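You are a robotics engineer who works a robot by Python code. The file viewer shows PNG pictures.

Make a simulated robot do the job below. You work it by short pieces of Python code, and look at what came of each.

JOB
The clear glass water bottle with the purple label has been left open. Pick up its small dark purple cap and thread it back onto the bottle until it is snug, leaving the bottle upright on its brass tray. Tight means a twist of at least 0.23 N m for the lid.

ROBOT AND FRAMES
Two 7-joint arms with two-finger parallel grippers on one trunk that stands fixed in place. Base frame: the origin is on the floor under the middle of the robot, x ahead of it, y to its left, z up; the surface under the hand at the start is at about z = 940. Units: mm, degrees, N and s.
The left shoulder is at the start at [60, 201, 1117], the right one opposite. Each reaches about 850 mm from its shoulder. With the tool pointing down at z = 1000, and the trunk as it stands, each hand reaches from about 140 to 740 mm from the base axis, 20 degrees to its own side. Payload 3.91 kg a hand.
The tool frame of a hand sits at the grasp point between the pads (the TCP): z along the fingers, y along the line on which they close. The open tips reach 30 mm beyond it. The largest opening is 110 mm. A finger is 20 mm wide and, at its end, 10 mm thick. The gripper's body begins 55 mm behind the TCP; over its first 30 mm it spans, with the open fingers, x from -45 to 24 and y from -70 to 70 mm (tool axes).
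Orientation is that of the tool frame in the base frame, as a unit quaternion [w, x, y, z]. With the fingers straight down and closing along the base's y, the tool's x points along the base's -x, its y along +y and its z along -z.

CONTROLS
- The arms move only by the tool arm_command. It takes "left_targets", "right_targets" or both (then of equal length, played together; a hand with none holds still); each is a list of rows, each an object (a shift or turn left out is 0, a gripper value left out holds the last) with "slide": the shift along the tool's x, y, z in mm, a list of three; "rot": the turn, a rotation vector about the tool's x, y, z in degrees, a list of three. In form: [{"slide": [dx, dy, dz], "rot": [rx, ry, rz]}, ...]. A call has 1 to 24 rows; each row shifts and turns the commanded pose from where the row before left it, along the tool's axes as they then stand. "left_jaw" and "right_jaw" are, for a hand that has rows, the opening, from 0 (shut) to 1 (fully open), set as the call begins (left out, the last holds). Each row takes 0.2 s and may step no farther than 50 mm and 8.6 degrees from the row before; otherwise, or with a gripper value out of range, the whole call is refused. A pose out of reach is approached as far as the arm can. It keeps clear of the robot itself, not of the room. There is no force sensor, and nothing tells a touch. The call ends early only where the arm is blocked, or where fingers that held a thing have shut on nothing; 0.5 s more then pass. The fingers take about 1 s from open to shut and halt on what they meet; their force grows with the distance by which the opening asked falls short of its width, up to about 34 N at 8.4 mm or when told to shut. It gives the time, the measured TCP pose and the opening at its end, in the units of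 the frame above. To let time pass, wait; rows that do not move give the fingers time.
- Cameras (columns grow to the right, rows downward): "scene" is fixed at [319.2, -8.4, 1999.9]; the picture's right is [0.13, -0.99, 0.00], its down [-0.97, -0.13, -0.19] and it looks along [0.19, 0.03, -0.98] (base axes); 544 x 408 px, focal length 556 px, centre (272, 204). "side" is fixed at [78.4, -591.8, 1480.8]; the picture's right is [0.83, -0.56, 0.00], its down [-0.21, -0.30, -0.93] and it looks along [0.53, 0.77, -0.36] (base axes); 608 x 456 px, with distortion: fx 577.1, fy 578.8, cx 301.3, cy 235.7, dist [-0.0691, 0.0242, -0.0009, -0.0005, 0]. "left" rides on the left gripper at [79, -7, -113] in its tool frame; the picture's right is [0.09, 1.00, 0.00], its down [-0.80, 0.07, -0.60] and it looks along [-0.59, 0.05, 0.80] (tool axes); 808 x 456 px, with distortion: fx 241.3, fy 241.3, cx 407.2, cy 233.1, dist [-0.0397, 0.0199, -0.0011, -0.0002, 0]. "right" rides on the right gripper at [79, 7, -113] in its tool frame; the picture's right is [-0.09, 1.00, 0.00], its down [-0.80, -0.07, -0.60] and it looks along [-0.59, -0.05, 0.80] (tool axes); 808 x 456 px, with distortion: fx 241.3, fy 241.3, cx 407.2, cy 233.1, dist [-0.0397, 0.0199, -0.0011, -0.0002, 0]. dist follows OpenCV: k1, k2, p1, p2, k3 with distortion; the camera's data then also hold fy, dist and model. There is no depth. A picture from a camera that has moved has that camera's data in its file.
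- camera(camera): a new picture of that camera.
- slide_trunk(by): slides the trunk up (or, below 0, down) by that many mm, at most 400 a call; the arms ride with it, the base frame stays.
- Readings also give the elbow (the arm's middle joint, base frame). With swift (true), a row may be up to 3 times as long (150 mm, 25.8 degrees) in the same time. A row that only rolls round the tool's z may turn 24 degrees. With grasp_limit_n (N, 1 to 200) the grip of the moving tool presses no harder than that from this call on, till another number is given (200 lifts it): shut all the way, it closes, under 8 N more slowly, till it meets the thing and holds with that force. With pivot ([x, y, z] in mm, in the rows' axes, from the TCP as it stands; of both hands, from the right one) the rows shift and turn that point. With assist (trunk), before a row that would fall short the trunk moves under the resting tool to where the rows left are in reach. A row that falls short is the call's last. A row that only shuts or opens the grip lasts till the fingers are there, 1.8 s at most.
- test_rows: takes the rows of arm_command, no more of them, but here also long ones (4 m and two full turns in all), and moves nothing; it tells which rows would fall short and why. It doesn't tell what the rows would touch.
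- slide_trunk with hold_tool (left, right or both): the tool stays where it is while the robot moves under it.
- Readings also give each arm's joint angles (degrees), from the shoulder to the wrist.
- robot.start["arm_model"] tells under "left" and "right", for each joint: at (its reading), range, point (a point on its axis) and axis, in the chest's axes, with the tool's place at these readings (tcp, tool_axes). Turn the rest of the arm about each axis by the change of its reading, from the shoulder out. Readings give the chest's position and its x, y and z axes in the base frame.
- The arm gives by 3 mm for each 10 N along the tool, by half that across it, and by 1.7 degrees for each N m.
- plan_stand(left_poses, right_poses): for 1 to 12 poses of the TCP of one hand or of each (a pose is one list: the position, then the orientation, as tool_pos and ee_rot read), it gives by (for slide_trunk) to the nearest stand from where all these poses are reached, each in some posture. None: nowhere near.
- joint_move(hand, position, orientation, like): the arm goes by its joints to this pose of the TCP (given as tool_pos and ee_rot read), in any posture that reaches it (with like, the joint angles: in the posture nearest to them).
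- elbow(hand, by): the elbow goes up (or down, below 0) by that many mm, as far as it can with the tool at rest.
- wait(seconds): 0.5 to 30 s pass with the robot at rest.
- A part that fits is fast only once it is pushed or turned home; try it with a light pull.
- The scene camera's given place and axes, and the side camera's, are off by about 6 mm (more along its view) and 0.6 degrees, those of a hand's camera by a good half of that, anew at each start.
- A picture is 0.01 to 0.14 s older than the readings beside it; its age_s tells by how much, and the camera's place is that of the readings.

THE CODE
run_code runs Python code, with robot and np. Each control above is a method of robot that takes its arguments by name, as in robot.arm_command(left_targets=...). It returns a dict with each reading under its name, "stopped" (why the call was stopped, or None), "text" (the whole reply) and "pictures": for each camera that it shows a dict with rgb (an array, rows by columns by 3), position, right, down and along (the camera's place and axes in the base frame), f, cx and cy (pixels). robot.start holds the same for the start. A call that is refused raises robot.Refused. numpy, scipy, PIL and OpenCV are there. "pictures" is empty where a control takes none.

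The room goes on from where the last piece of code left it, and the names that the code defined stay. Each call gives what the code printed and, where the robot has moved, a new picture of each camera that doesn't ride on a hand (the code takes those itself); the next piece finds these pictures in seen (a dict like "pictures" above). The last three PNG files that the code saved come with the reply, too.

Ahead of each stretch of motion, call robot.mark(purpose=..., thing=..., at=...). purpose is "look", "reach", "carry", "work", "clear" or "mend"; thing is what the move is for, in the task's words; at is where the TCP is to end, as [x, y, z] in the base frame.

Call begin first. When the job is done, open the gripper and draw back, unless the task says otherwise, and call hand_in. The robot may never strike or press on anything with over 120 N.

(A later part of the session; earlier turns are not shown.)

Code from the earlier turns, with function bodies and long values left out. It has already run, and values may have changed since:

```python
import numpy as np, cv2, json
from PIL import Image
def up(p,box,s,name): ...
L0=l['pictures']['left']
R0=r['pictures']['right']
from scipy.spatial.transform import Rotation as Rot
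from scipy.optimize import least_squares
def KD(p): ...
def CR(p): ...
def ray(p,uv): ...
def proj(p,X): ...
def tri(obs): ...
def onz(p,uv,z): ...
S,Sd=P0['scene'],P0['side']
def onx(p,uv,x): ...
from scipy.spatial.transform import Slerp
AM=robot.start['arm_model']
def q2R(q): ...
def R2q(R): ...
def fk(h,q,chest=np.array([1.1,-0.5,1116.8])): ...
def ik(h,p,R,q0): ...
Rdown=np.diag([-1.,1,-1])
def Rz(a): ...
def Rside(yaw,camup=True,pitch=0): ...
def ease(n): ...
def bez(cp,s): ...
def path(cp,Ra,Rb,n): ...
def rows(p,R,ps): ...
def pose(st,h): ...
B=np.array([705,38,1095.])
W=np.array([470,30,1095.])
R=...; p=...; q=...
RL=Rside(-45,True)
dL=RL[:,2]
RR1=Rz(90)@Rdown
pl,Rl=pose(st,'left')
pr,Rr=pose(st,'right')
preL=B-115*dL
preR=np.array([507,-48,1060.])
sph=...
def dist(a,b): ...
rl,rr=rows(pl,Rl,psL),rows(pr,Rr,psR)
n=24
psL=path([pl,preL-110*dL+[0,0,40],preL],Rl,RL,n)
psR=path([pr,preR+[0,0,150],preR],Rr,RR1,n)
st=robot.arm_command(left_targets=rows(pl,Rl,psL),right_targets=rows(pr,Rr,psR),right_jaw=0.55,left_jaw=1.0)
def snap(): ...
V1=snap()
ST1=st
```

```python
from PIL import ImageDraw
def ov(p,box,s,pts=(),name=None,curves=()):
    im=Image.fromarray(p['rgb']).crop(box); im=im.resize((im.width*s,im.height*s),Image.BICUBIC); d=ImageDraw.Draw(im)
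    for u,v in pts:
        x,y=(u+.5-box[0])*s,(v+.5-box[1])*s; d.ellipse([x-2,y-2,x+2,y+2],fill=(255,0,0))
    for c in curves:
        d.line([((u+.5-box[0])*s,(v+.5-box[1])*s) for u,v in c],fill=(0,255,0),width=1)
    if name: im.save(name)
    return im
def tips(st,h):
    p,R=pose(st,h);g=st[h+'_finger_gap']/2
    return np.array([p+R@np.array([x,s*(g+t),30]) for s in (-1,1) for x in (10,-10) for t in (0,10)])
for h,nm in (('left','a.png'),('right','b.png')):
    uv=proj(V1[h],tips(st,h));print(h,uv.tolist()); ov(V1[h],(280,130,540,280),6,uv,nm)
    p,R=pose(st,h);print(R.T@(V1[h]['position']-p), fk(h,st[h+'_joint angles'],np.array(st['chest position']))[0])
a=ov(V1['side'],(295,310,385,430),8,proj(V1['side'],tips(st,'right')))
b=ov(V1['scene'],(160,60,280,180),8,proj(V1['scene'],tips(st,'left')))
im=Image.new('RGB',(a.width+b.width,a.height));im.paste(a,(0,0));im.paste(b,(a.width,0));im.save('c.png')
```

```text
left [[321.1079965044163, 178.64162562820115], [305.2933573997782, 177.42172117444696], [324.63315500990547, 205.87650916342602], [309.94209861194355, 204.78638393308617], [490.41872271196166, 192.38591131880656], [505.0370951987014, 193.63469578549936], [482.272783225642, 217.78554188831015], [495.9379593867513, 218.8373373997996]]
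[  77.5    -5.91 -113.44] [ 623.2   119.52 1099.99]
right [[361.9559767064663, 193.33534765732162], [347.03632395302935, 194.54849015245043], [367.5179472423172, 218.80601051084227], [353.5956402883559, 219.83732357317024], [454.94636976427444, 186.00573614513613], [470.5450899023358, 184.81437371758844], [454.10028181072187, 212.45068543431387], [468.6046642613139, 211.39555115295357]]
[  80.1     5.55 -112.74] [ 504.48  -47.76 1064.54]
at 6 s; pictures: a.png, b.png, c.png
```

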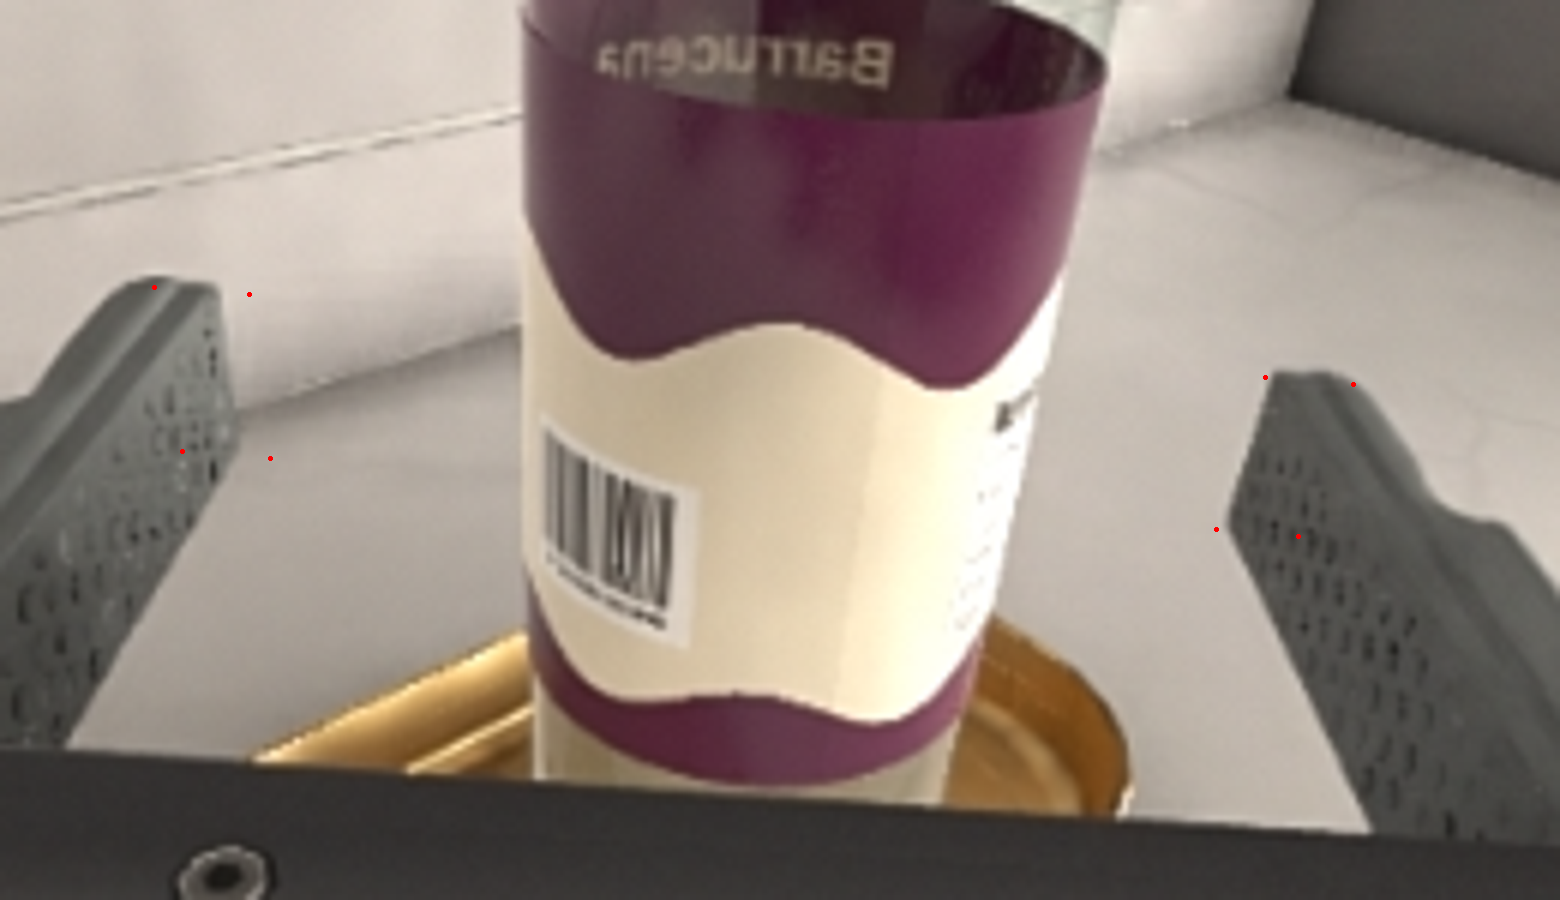

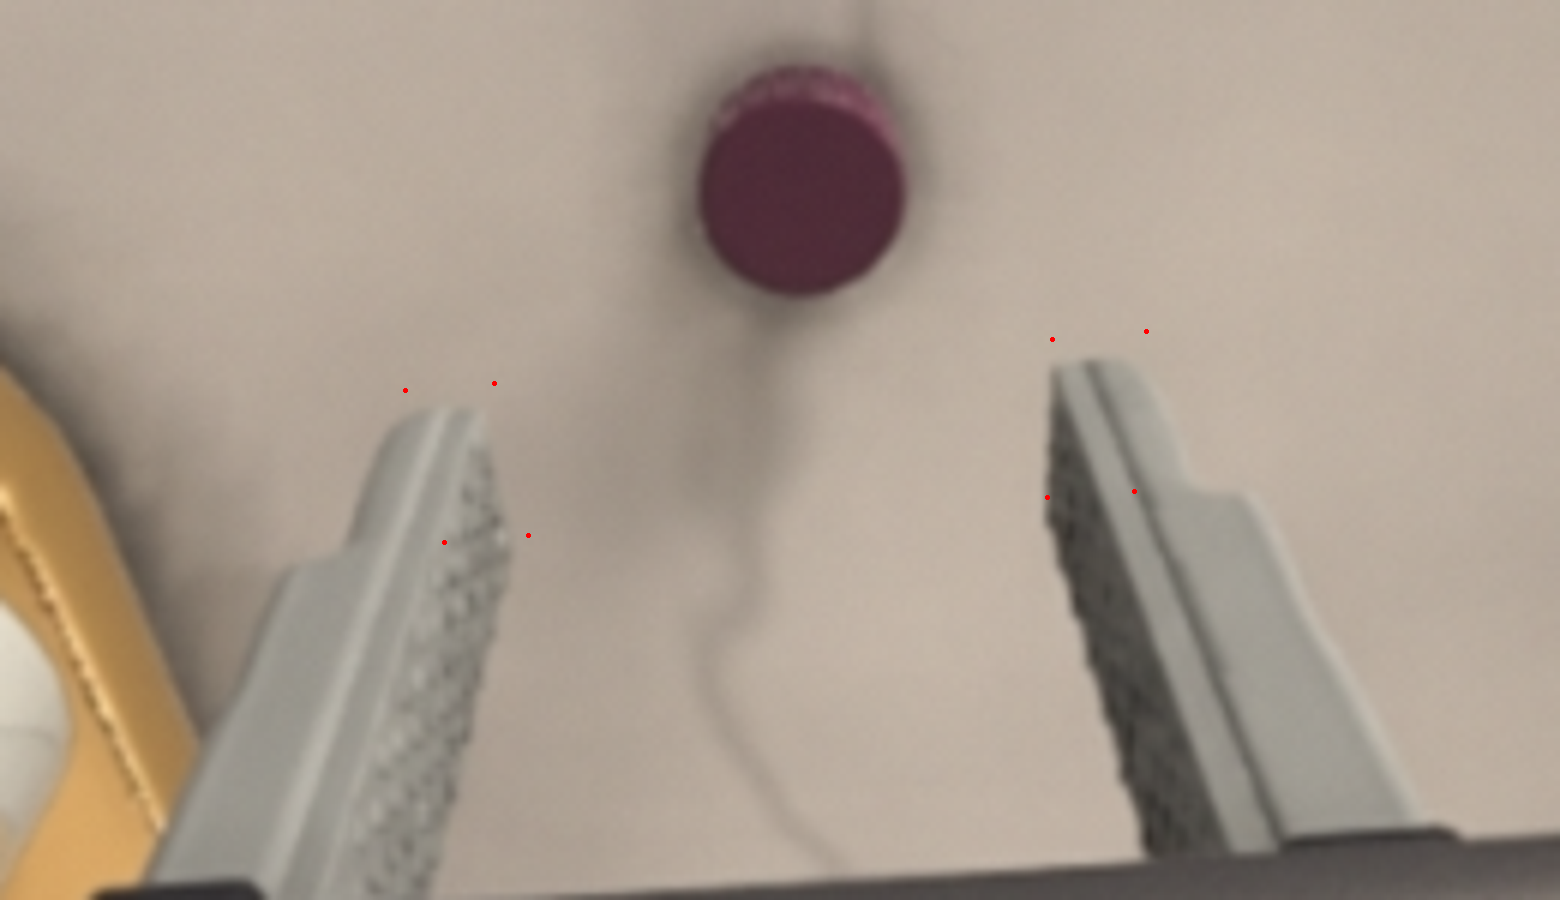

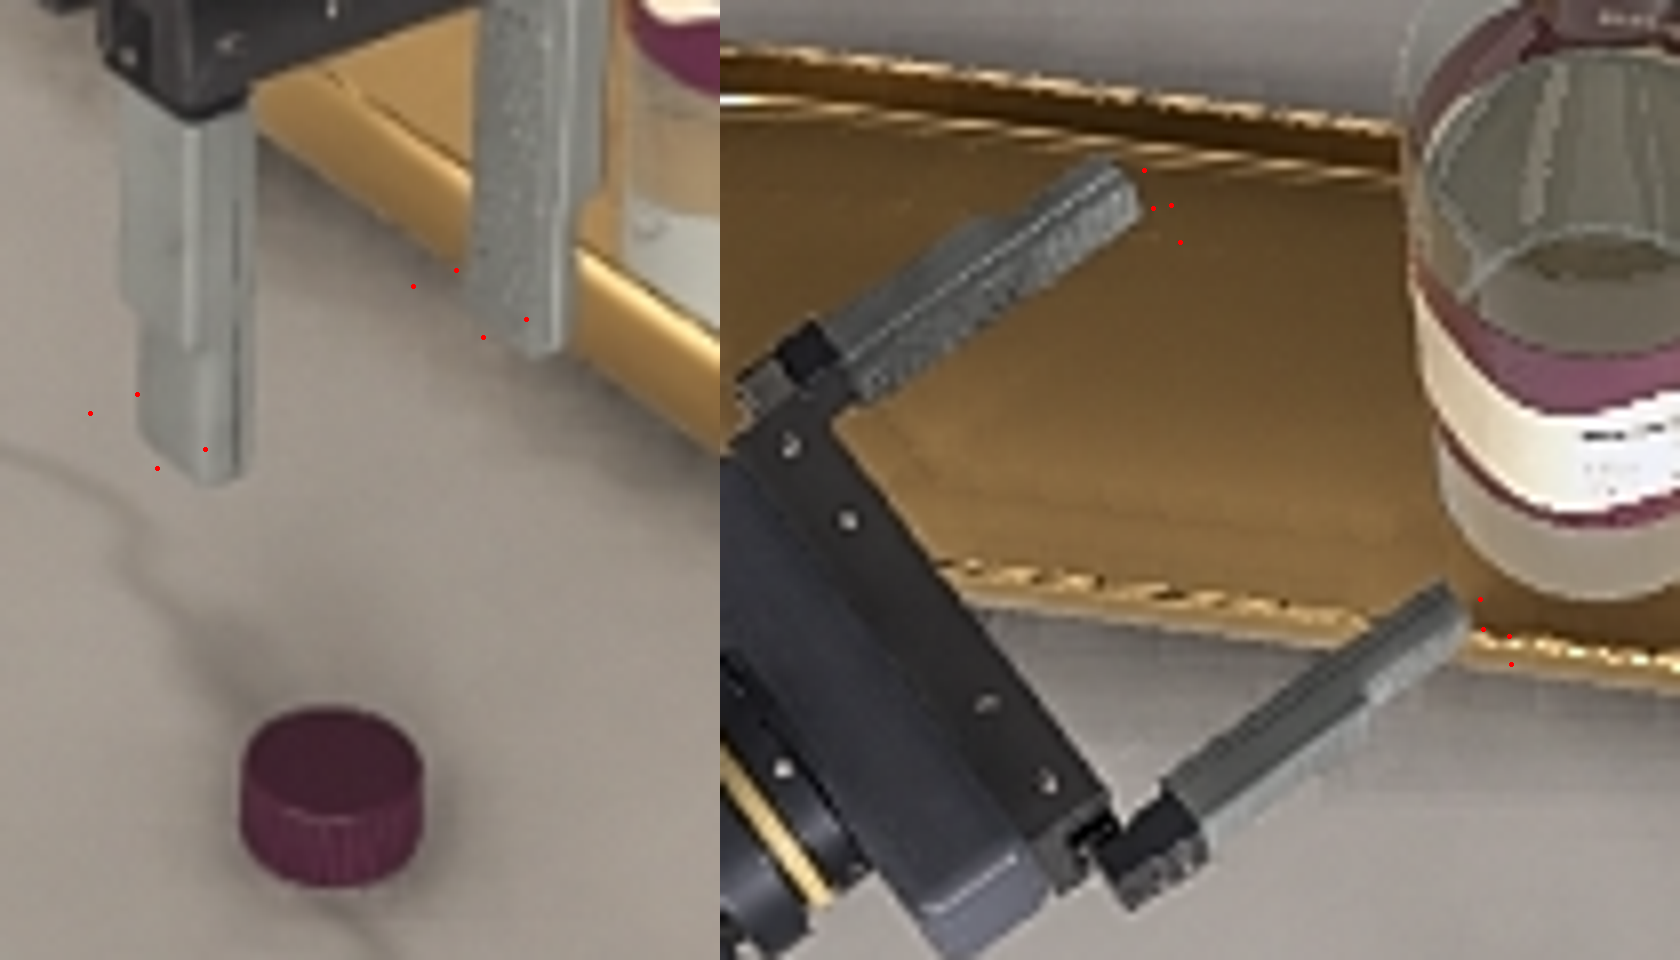

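```python
from scipy.ndimage import map_coordinates, gaussian_filter
V0={'left':L0,'right':R0,'scene':S,'side':Sd};ST0=robot.start
def U(X,Y,box,s): return np.array([X/s+box[0]-.5,Y/s+box[1]-.5])
PRI={'scene':([0]*6,[6,6,9,.6,.6,.6]),'side':([0]*6,[6,6,9,.6,.6,.6]),'left':([0]*6,[3,3,4,.35,.35,.35]),'right':([0]*6,[3,3,4,.35,.35,.35]),
 'cap':([505,-48],[30,30]),'capd':([16,16],[3,3]),'zt':([940],[10]),'bot':([705,38],[30,30]),'botd':([42,1108,1015,1233,16],[5,20,20,20,3]),
 'pad':([0.3,30,9.7],[.7,.5,.4]),'scr':([24,-65,27,50],[3,10,10,10]),'vein':([495,-110],[30,30])}
VV={0:(V0,ST0),1:(V1,ST1)}
for k in VV:
    for h in ('left','right'): PRI[f'n{h}{k}']=([0]*3,[.8]*3)
CAMT={'left':np.array([79,-7,-113.]),'right':np.array([79,7,-113.])}
def tool(th,k,h):
    V,s=VV[k];p,R=pose(s,h)
    if h in V: p=(p+V[h]['position']-R@CAMT[h])/2
    return p+th.get(f'n{h}{k}',0),R
def cam(th,k,c):
    p=dict(VV[k][0][c]);M=CR(p);e=th[c];o=np.array(p['position'])
    if c in CAMT:
        t,R=tool(th,k,c);o=t+R@CAMT[c]
    p['position']=o+M.T@e[:3];M=Rot.from_rotvec(e[3:],degrees=True).as_matrix()@M
    p['right'],p['down'],p['along']=M;return p
def fc(th,k,h,s,x,t=0):
    p,R=tool(th,k,h);g=VV[k][1][h+'_finger_gap']/2+th['pad'][0]
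    return p+R@np.array([x*th['pad'][2],s*(g+t),th['pad'][1]])
def scr(th,k,h,i):
    p,R=tool(th,k,h);a=th['scr'];return p+R@np.array([a[0],[-a[3],-a[2],a[2],a[3]][i],a[1]])
PT=[];CI=[]
def addp(k,c,f,uv,sg): PT.append((k,c,f,np.array(uv,float),sg))
bx=(280,130)
for h,L in (('right',[(482,408),(514,552),(1053,366),(1046,515)]),('left',[(220,285),(241,440),(1273,372),(1227,518)])):
    for (s,x),XY in zip([(-1,1),(-1,-1),(1,1),(1,-1)],L): addp(1,h,lambda th,h=h,s=s,x=x:fc(th,1,h,s,x),U(*XY,bx,6),np.array([.4,.5 if x>0 else 1.2]))
for h,L in (('left',[(482,543),(634,553),(991,575),(1128,583)]),('right',[(520,609),(648,603),(975,584),(1114,575)])):
    for i,XY in enumerate(L): addp(1,h,lambda th,h=h,i=i:scr(th,1,h,i),U(*XY,(0,0),2),.7)
addp(1,'side',lambda th:fc(th,1,'right',1,1),U(252,474,(295,310),8),.8)
addp(1,'side',lambda th:fc(th,1,'right',-1,1),U(528,360,(295,310),8),.8)
addp(1,'side',lambda th:fc(th,1,'right',-1,-1),U(466,310,(295,310),8),1)
addp(1,'scene',lambda th:fc(th,1,'left',-1,1),U(1134-720,181,(160,60),8),.8)
addp(1,'scene',lambda th:fc(th,1,'left',-1,-1),U(1145-720,215,(160,60),8),.8)
addp(1,'scene',lambda th:fc(th,1,'left',1,1),U(1443-720,577,(160,60),8),.8)
ringc=lambda th:np.r_[th['bot'],th['botd'][3]]
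addp(0,'scene',ringc,U(251,138,(220,20),5),.4);addp(0,'side',ringc,U(378,349,(380,155),14),.3)
capt=lambda th:np.r_[th['cap'],th['zt'][0]+th['capd'][1]]
addp(0,'scene',capt,U(405,980,(220,20),5),.5);addp(1,'side',capt,U(331,762,(295,310),8),.4)
addp(0,'right',capt,U(176,135,(420,150),5),.6);addp(0,'left',capt,U(159,108,(280,150),5),.7);addp(1,'right',capt,U(801,196,bx,6),1)
def circ(c,r,a): return np.array(c)+r*np.c_[np.cos(a),np.sin(a),0*a]
AA=np.linspace(0,2*np.pi,145)
def cdist(uv,pts):
    a,b=uv[:-1],uv[1:];d=b-a;w=pts[:,None]-a[None]
    t=np.clip((w*d).sum(2)/(d*d).sum(1),0,1);e=w-t[...,None]*d;n=np.linalg.norm(e,axis=2);j=n.argmin(1);i=np.arange(len(pts))
    return n[i,j]*np.sign(d[j,0]*w[i,j,1]-d[j,1]*w[i,j,0])
def addc(k,c,f,L,box,s,sg): CI.append((k,c,f,np.array([U(*XY,box,s) for XY in L]),sg))
ct=lambda th:(capt(th),th['capd'][0]);cb=lambda th:(np.r_[th['cap'],th['zt']],th['capd'][0])
lt=lambda th:(np.r_[th['bot'],th['botd'][1]],th['botd'][0]);lb=lambda th:(np.r_[th['bot'],th['botd'][2]],th['botd'][0])
addc(1,'right',ct,[(698,195),(905,190),(800,296),(800,98),(730,268),(872,266)],bx,6,.4)
addc(1,'right',cb,[(800,65),(750,80),(855,80)],bx,6,.5)
addc(1,'side',ct,[(331,707),(331,818),(242,765),(421,762)],(295,310),8,.5)
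addc(1,'side',cb,[(331,887),(241,830),(423,828)],(295,310),8,.5)
addc(1,'left',lt,[(523,15),(600,67),(700,101),(800,116),(900,122),(1000,118),(1080,98),(1108,72),(1060,25),(1000,3)],bx,6,.5)
addc(1,'left',lt,[(800,246),(760,250),(850,250)],(0,0),2,.7)
addc(1,'left',lb,[(770,786),(650,765),(900,763),(570,716),(955,722)],bx,6,.5)
addc(1,'right',lt,[(30,801),(150,769),(280,782),(100,832),(250,858)],(0,0),2,1)
addc(1,'right',lb,[(420,499),(480,513),(525,547)],(0,0),2,1)
def solve(th0=None,verbose=True):
    ks=list(PRI);m=np.concatenate([PRI[k][0] for k in ks]).astype(float);sg=np.concatenate([PRI[k][1] for k in ks]).astype(float)
    ix=np.cumsum([0]+[len(PRI[k][0]) for k in ks]);un=lambda x:{k:x[ix[i]:ix[i+1]] for i,k in enumerate(ks)}
    def parts(x):
        th=un(x);cc={}
        def C(k,c):
            if (k,c) not in cc: cc[k,c]=cam(th,k,c)
            return cc[k,c]
        return [(proj(C(k,c),f(th))[0]-uv)/s for k,c,f,uv,s in PT]+[cdist(proj(C(k,c),circ(*f(th),AA)),pts)/s for k,c,f,pts,s in CI]
    x0=m.copy() if th0 is None else np.concatenate([th0.get(k,PRI[k][0]) for k in ks])
    r=least_squares(lambda x:np.concatenate(parts(x)+[(x-m)/sg]),x0,x_scale=sg,loss='soft_l1',f_scale=2,max_nfev=40)
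    sd=un(np.sqrt(np.diag(np.linalg.inv(r.jac.T@r.jac))));th=un(r.x)
    if verbose:
        for k in ks: print(k,th[k],'+-',sd[k])
        print('cost',r.cost,[(o[0],o[1],p.round(1).tolist()) for o,p in zip(PT+CI,parts(r.x)) if abs(p).max()>2])
    return th
th=solve()
ov(V1['left'],(300,80,520,280),5,name='a.png',curves=[proj(cam(th,1,'left'),circ(*f(th),AA)) for f in (lt,lb)])
ov(V1['right'],(0,120,480,456),3,name='b.png',curves=[proj(cam(th,1,'right'),circ(*f(th),AA)) for f in (lt,lb,ct,cb)])
ov(Sd,(300,150,470,440),4,name='c.png',curves=[proj(cam(th,0,'side'),circ(*f(th),AA)) for f in (lt,lb,ct,cb,lambda th:(np.r_[th['bot'],th['zt']+3],th['botd'][0]))])
```

```text
scene [  2.85   2.21 -11.45   0.35  -0.4   -0.07] +- [4.58 5.   5.13 0.28 0.26 0.28]
side [-2.76 -2.01 -3.53 -0.15  0.38  0.01] +- [4.97 4.92 5.82 0.33 0.33 0.18]
left [ 2.28  2.27  4.99 -0.1   0.09  0.08] +- [0.31 0.53 0.83 0.14 0.11 0.11]
right [-1.89 -3.41 -0.73  0.06 -0.42  0.1 ] +- [0.37 0.55 0.91 0.15 0.14 0.14]
cap [499.83 -50.26] +- [0.73 0.78]
capd [15.98 15.31] +- [0.18 0.85]
zt [939.21] +- [1.7]
bot [696.7   36.71] +- [0.97 0.75]
botd [  42.04 1116.44 1006.15 1240.03   16.  ] +- [0.32 0.79 0.99 2.14 3.  ]
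pad [ 0.72 30.13  9.42] +- [0.25 0.46 0.2 ]
scr [ 25.01 -65.42  24.48  44.69] +- [1.7  1.57 0.82 1.48]
vein [ 495. -110.] +- [30. 30.]
nleft0 [ 0.2  -0.11  0.13] +- [0.77 0.76 0.79]
nright0 [-0.03  0.49  0.07] +- [0.76 0.8  0.79]
nleft1 [ 0.42 -0.38 -0.19] +- [0.75 0.78 0.68]
nright1 [-0.5   0.05 -0.13] +- [0.68 0.69 0.67]
cost 17.278239154264703 [(1, 'right', [0.3, 0.1, -0.9, -2.3, 0.4])]
at 6 s; pictures: a.png, b.png, c.png
```

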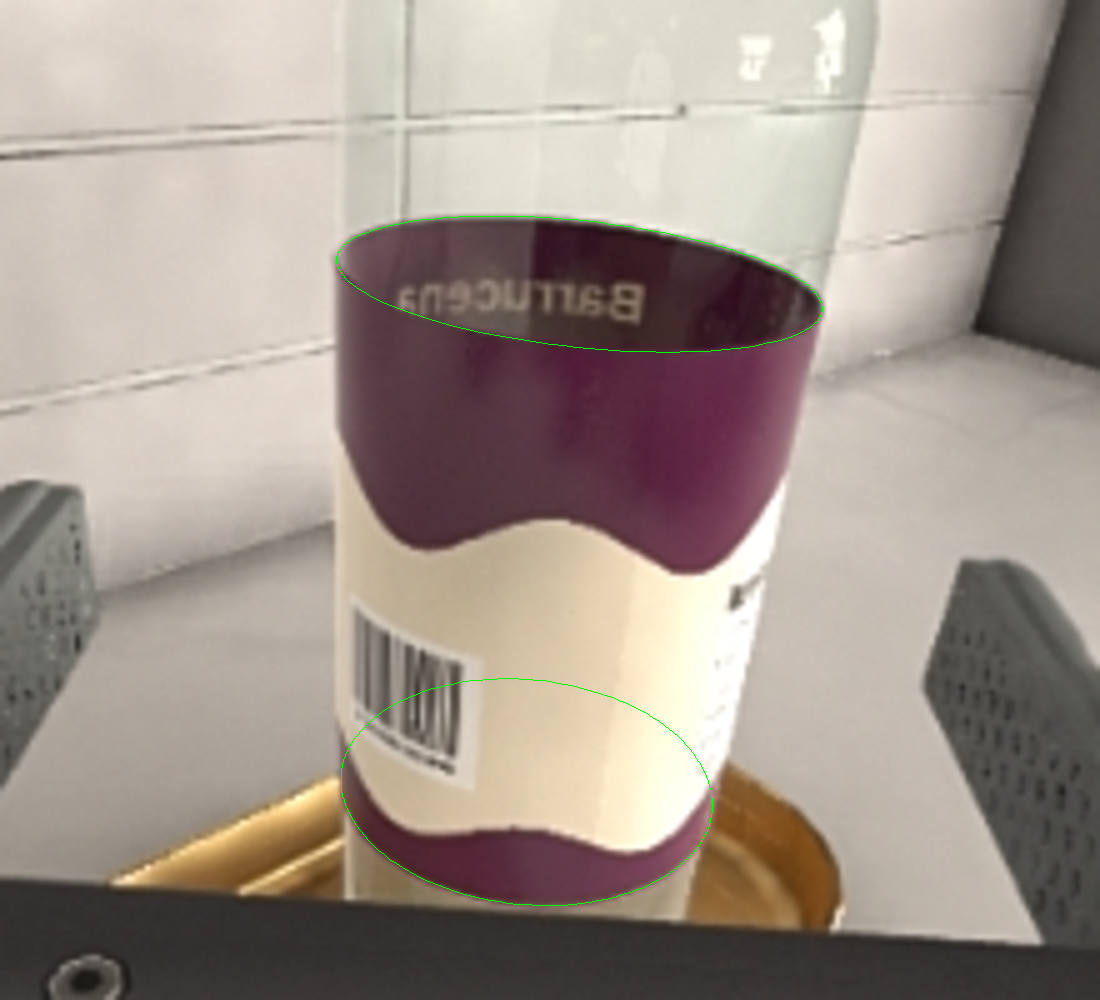

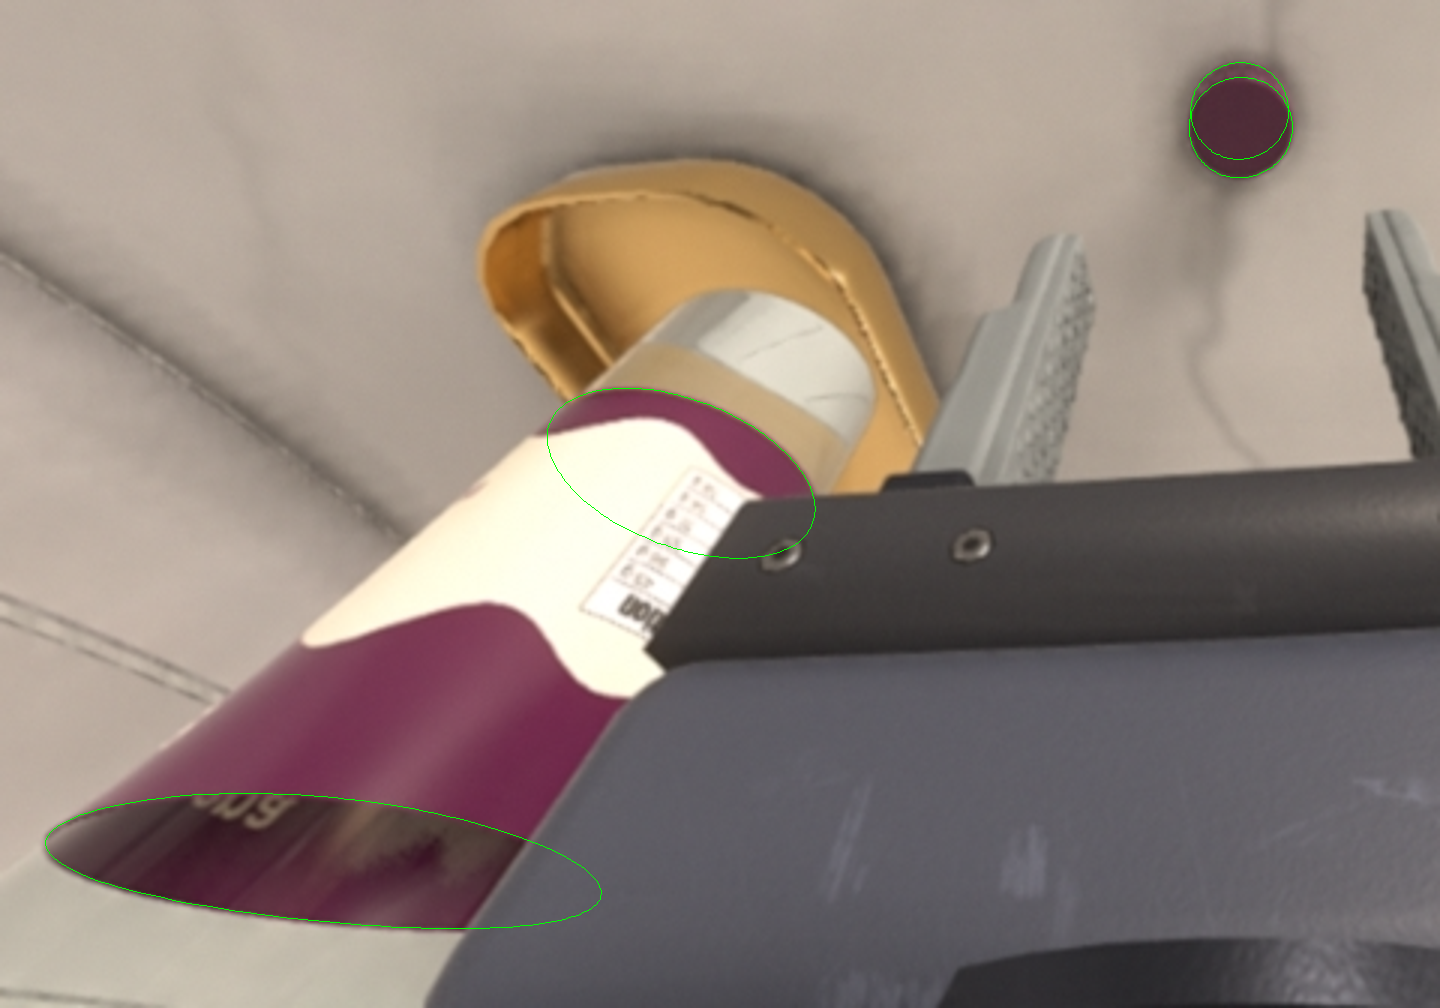

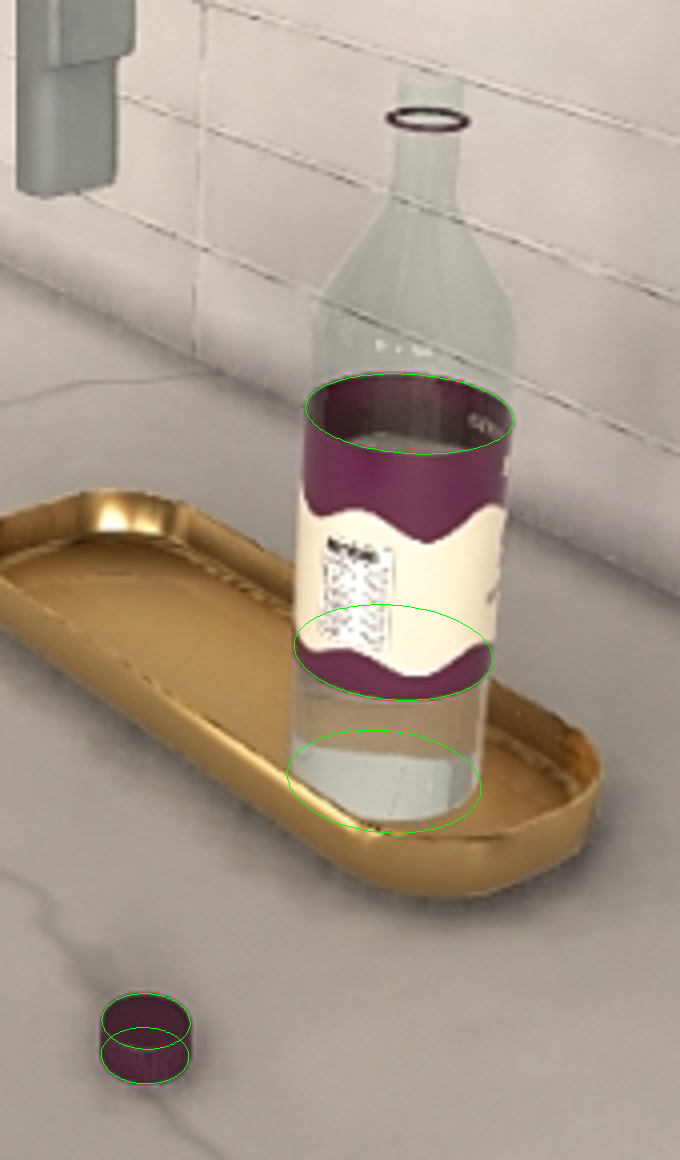

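```python
def fl(v): return [round(float(x),1) for x in v]
Z={'slide':[0,0,0],'rot':[0,0,0]}
cmd={'left':(tool(th,1,'left')[0],RL),'right':(tool(th,1,'right')[0],RR1)}
def run(L=None,R=None,**kw):
    global st
    a={}
    if L: a['left_targets']=rows(*cmd['left'],L)
    if R: a['right_targets']=rows(*cmd['right'],R)
    st=robot.arm_command(**a,**kw)
    if L: cmd['left']=L[-1]
    if R: cmd['right']=R[-1]
    print('t',st['t'],'stopped',st['stopped'])
    for h in ('left','right'):
        p,Rm=pose(st,h);print(' ',h,p,'err',p-cmd[h][0],Rot.from_matrix(Rm@cmd[h][1].T).as_rotvec(degrees=True),'gap',st[h+'_finger_gap'],st[h+'_joint angles'])
    assert st['stopped'] is None
def line(h,p,n,R=None): return path([cmd[h][0],np.array(p,float)],cmd[h][1],cmd[h][1] if R is None else R,n)
gR=np.r_[th['cap'],972.5]; gL=np.r_[th['bot'],1093]-5*dL
robot.mark(purpose='reach',thing='dark purple cap',at=fl(gR))
run(R=line('right',gR,6))
run(R=[cmd['right']],right_jaw=0.0,grasp_limit_n=20)
robot.mark(purpose='reach',thing='glass water bottle',at=fl(gL))
run(L=path([cmd['left'][0],gL-70*dL,gL],RL,RL,7))
V2=snap();VV[2]=(V2,st)
up(V2['left'],(0,0,808,456),2,'a.png');up(V2['right'],(280,130,540,280),6,'b.png');up(V2['side'],(295,350,385,440),8,'c.png')
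```

```text
t 7.4 stopped None
  left [ 625.   119.6 1096.8] err [0.02 0.3  0.94] [ 0.03  0.07 -0.26] gap 110.2 [7.4, 42.7, -2.1, 99.0, 112.8, 57.2, 22.3]
  right [499.3 -49.9 972.4] err [-0.53  0.36 -0.1 ] [ 0.16 -0.16 -0.16] gap 60.7 [-16.1, 47.5, 6.5, 88.5, -29.1, 55.1, -50.0]
t 9.2 stopped None
  left [ 624.9  119.7 1096.9] err [-0.08  0.4   1.04] [-0.03 -0.07 -0.26] gap 110.2 [7.4, 42.7, -2.1, 99.0, 112.8, 57.2, 22.3]
  right [499.1 -49.3 971.5] err [-0.73  0.96 -1.  ] [-0.08 -0.41 -0.16] gap 31.9 [-16.3, 47.4, 6.4, 88.8, -29.3, 54.9, -49.7]
t 11.0 stopped None
  left [ 691.8   40.3 1093.3] err [-1.36  0.06  0.3 ] [-0.    0.   -0.44] gap 110.2 [0.0, 53.5, 1.4, 83.5, 118.0, 47.8, 23.2]
  right [499.1 -49.4 971.5] err [-0.73  0.86 -1.  ] [-0.   -0.32 -0.16] gap 31.4 [-16.3, 47.3, 6.5, 88.8, -29.2, 54.9, -49.7]
at 11 s; pictures: scene, side, a.png, b.png, c.png
```

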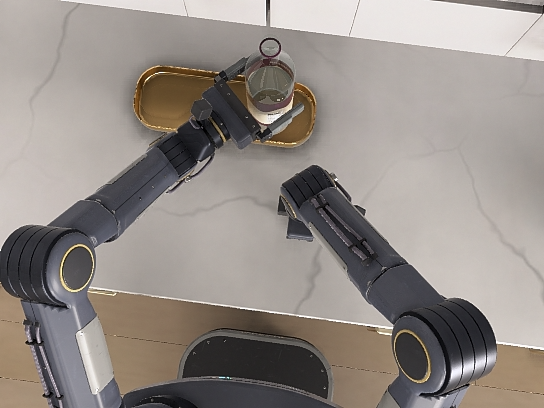

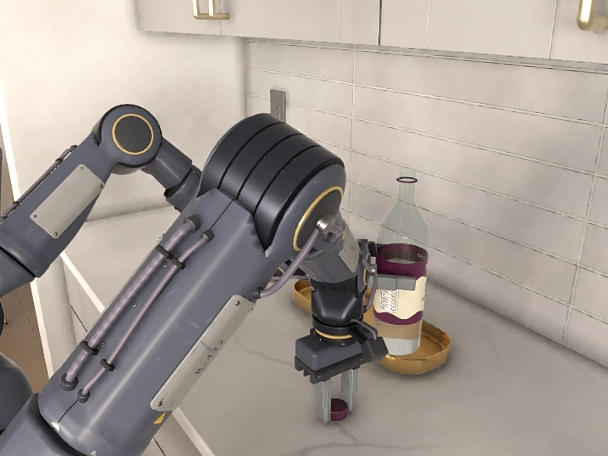

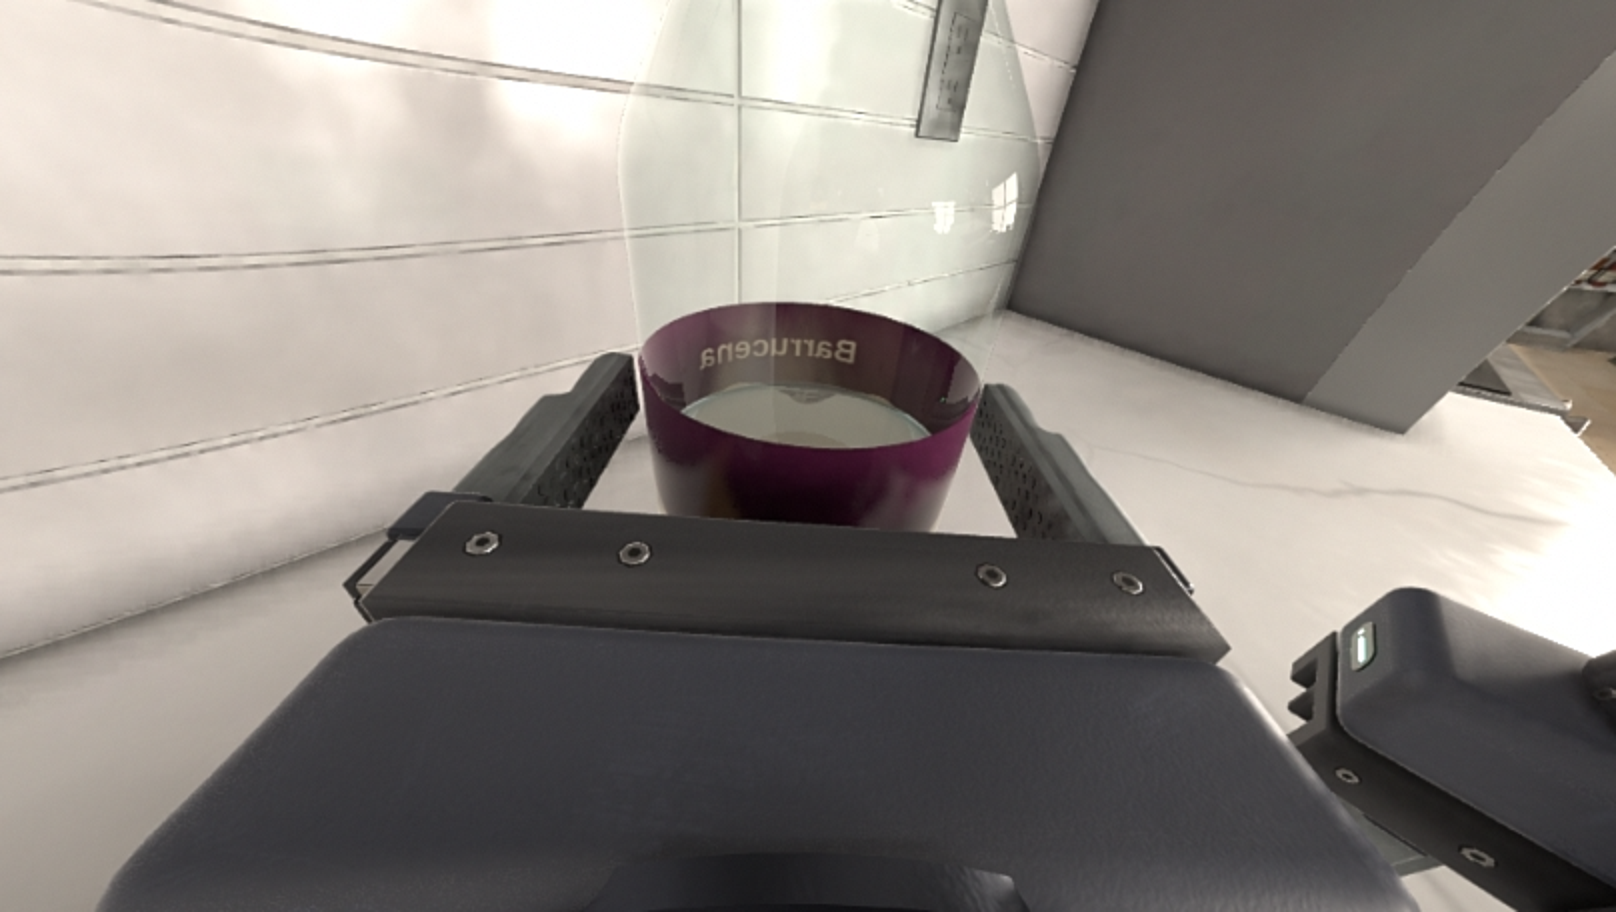

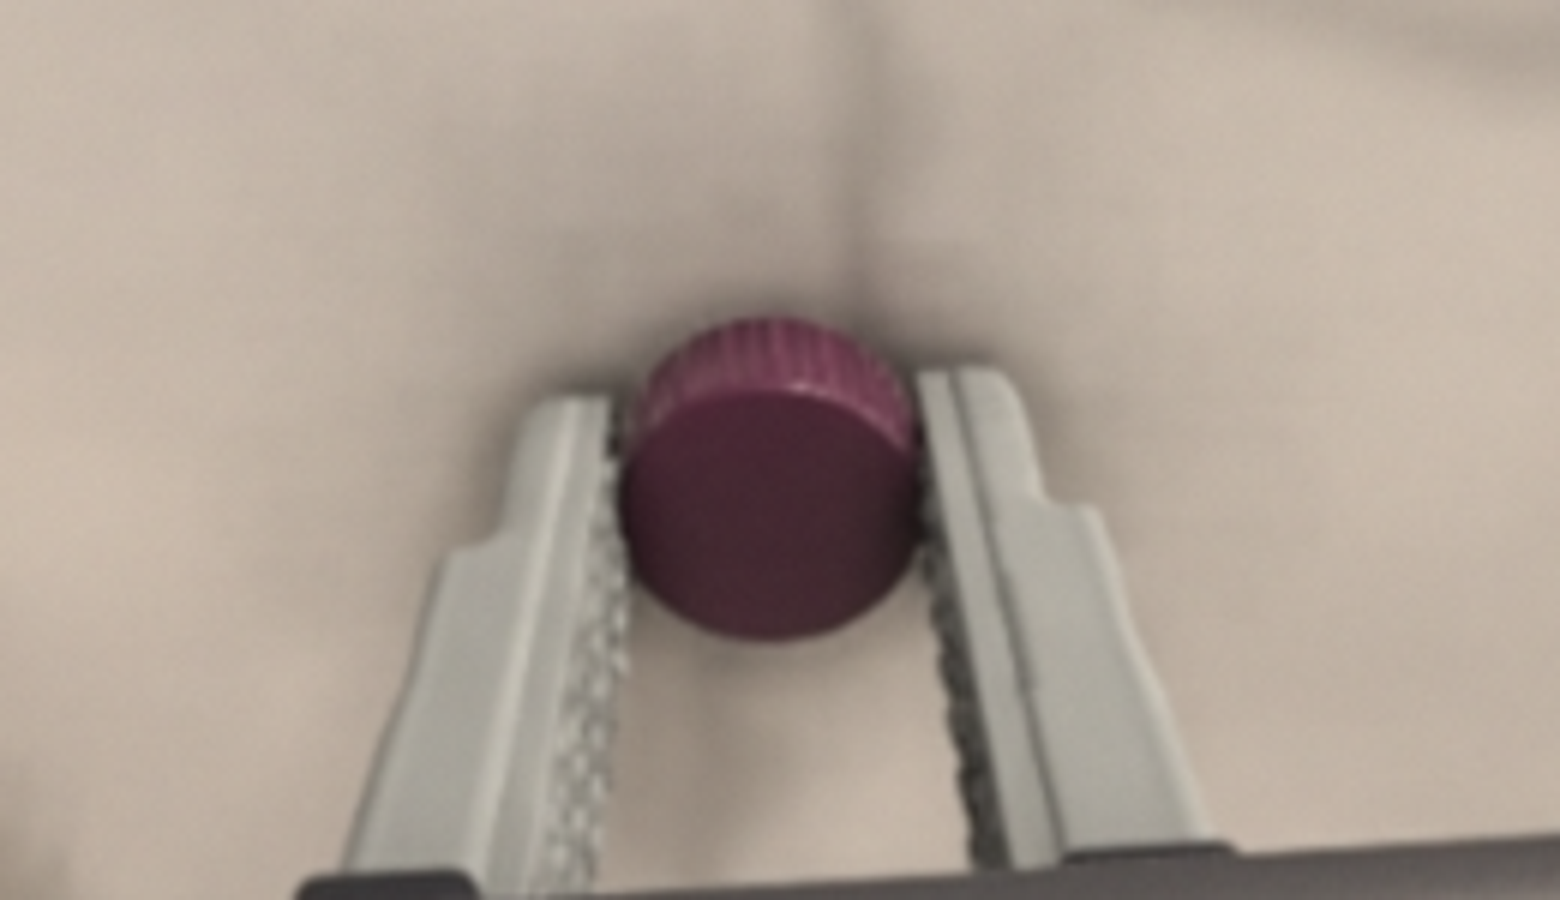

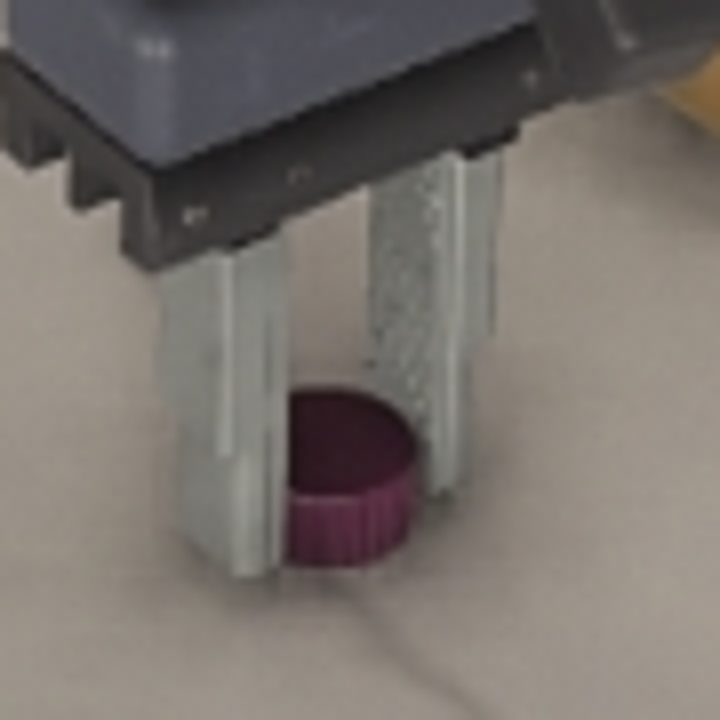

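```python
run(L=[cmd['left']],left_jaw=0.0,grasp_limit_n=200)
V3=snap();VV[3]=(V3,st)
for h in ('left','right'): PRI[f'n{h}2']=([0]*3,[.8]*3)
PRI['cit']=([0,0,33],[3,.3,3])
def cit(k,top):
    def f(th):
        p,R=tool(th,k,'right'); return p+R@(th['cit']-[0,0,th['capd'][1]*top]),th['capd'][0]
    return f
addc(2,'right',cit(2,1),[(770,389),(770,642),(620,495),(922,485),(680,412),(870,417),(670,603),(870,601)],bx,6,.4)
addc(2,'right',cit(2,0),[(770,316),(690,346),(860,347),(645,400),(900,393)],bx,6,.4)
addc(2,'side',cit(2,1),[(331,386),(331,498),(420,445)],(295,350),8,.5)
addc(2,'side',cit(2,0),[(331,568),(395,548)],(295,350),8,.5)
addc(2,'left',lt,[(639,355),(981,382),(790,302),(830,449),(700,313),(900,321),(720,429),(930,437)],(0,0),2,.6)
addp(2,'right',lambda th:fc(th,2,'right',-1,1),U(610,396,bx,6),.5);addp(2,'right',lambda th:fc(th,2,'right',1,1),U(918,372,bx,6),.5)
th=solve(th)
ov(V1['right'],(150,160,330,290),7,name='a.png',curves=[proj(cam(th,1,'right'),circ(np.r_[th['bot'],th['zt']+d],th['botd'][0]-.4,AA)) for d in (0,8)])
ov(Sd,(355,310,460,385),12,name='b.png',curves=[proj(cam(th,0,'side'),circ(np.r_[th['bot'],th['zt']+d],th['botd'][0]-.4,AA)) for d in (0,8)])
ov(Sd,(380,155,440,215),14,name='c.png',curves=[proj(cam(th,0,'side'),circ(np.r_[th['bot'],th['botd'][3]+d],r,AA)) for d,r in ((0,16),(15,13))])
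c0=cam(th,0,'side');a=onz(c0,U(445,897,(300,150),4),th['zt'][0]);o,d=ray(c0,U(445,836,(300,150),4));print('rim',a,o+d*np.linalg.norm(a[:2]-o[:2])/np.linalg.norm(d[:2]))
print(onz(cam(th,0,'scene'),(270,145),968),tri([(cam(th,0,'scene'),(268,25.7)),(c0,(379,45))]))
```

```text
t 12.3 stopped None
  left [ 691.7   40.8 1093.4] err [-1.46  0.56  0.4 ] [-0.15  0.06 -0.23] gap 80.3 [0.1, 53.4, 1.5, 83.6, 118.2, 47.7, 23.2]
  right [499.1 -49.5 971.5] err [-0.73  0.76 -1.  ] [-0.   -0.32 -0.16] gap 31.4 [-16.3, 47.3, 6.4, 88.8, -29.2, 54.9, -49.7]
scene [  2.52   2.76 -11.9    0.34  -0.4   -0.08] +- [4.53 5.03 4.88 0.28 0.25 0.28]
side [-3.01 -2.23 -4.6  -0.15  0.41  0.01] +- [5.01 4.84 5.42 0.32 0.33 0.17]
left [ 2.14  2.72  4.36 -0.23  0.05  0.07] +- [0.29 0.47 0.68 0.13 0.11 0.1 ]
right [-1.76 -3.23 -1.5   0.05 -0.39  0.1 ] +- [0.36 0.53 0.73 0.14 0.14 0.13]
cap [499.26 -50.1 ] +- [0.71 0.74]
capd [15.97 15.5 ] +- [0.15 0.46]
zt [939.07] +- [1.37]
bot [696.06  36.88] +- [0.74 0.61]
botd [  42.32 1117.18 1007.05 1240.39   16.  ] +- [0.28 0.62 0.83 2.1  3.  ]
pad [ 0.94 30.11  9.48] +- [0.2  0.45 0.2 ]
scr [ 24.16 -65.21  24.96  45.58] +- [1.56 1.47 0.74 1.34]
vein [ 495. -110.] +- [30. 30.]
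nleft0 [ 0.29 -0.1   0.16] +- [0.78 0.75 0.79]
nright0 [-0.13  0.54  0.04] +- [0.76 0.81 0.79]
nleft1 [-0.04 -0.33  0.14] +- [0.59 0.65 0.55]
nright1 [-1.01  0.3  -0.14] +- [0.68 0.62 0.6 ]
nleft2 [ 0.45 -0.12 -0.48] +- [0.63 0.61 0.58]
nright2 [ 0.45 -0.22  0.14] +- [0.73 0.71 0.72]
cit [-0.36 -0.02 33.47] +- [0.76 0.15 1.36]
cost 31.274038953786864 [(1, 'right', [0.3, 0.1, -1.0, -2.3, 0.3]), (2, 'right', [-1.4, 1.0, 1.8, 1.0, 0.3, -0.5, -0.7, -2.8])]
rim [659.64 -39.6  939.07] [658.24 -38.12 967.86]
[627.77  26.61 968.  ] (array([ 620.94,   29.29, 1443.26]), [0.2, 0.2])
at 12 s; pictures: scene, side, a.png, b.png, c.png
```

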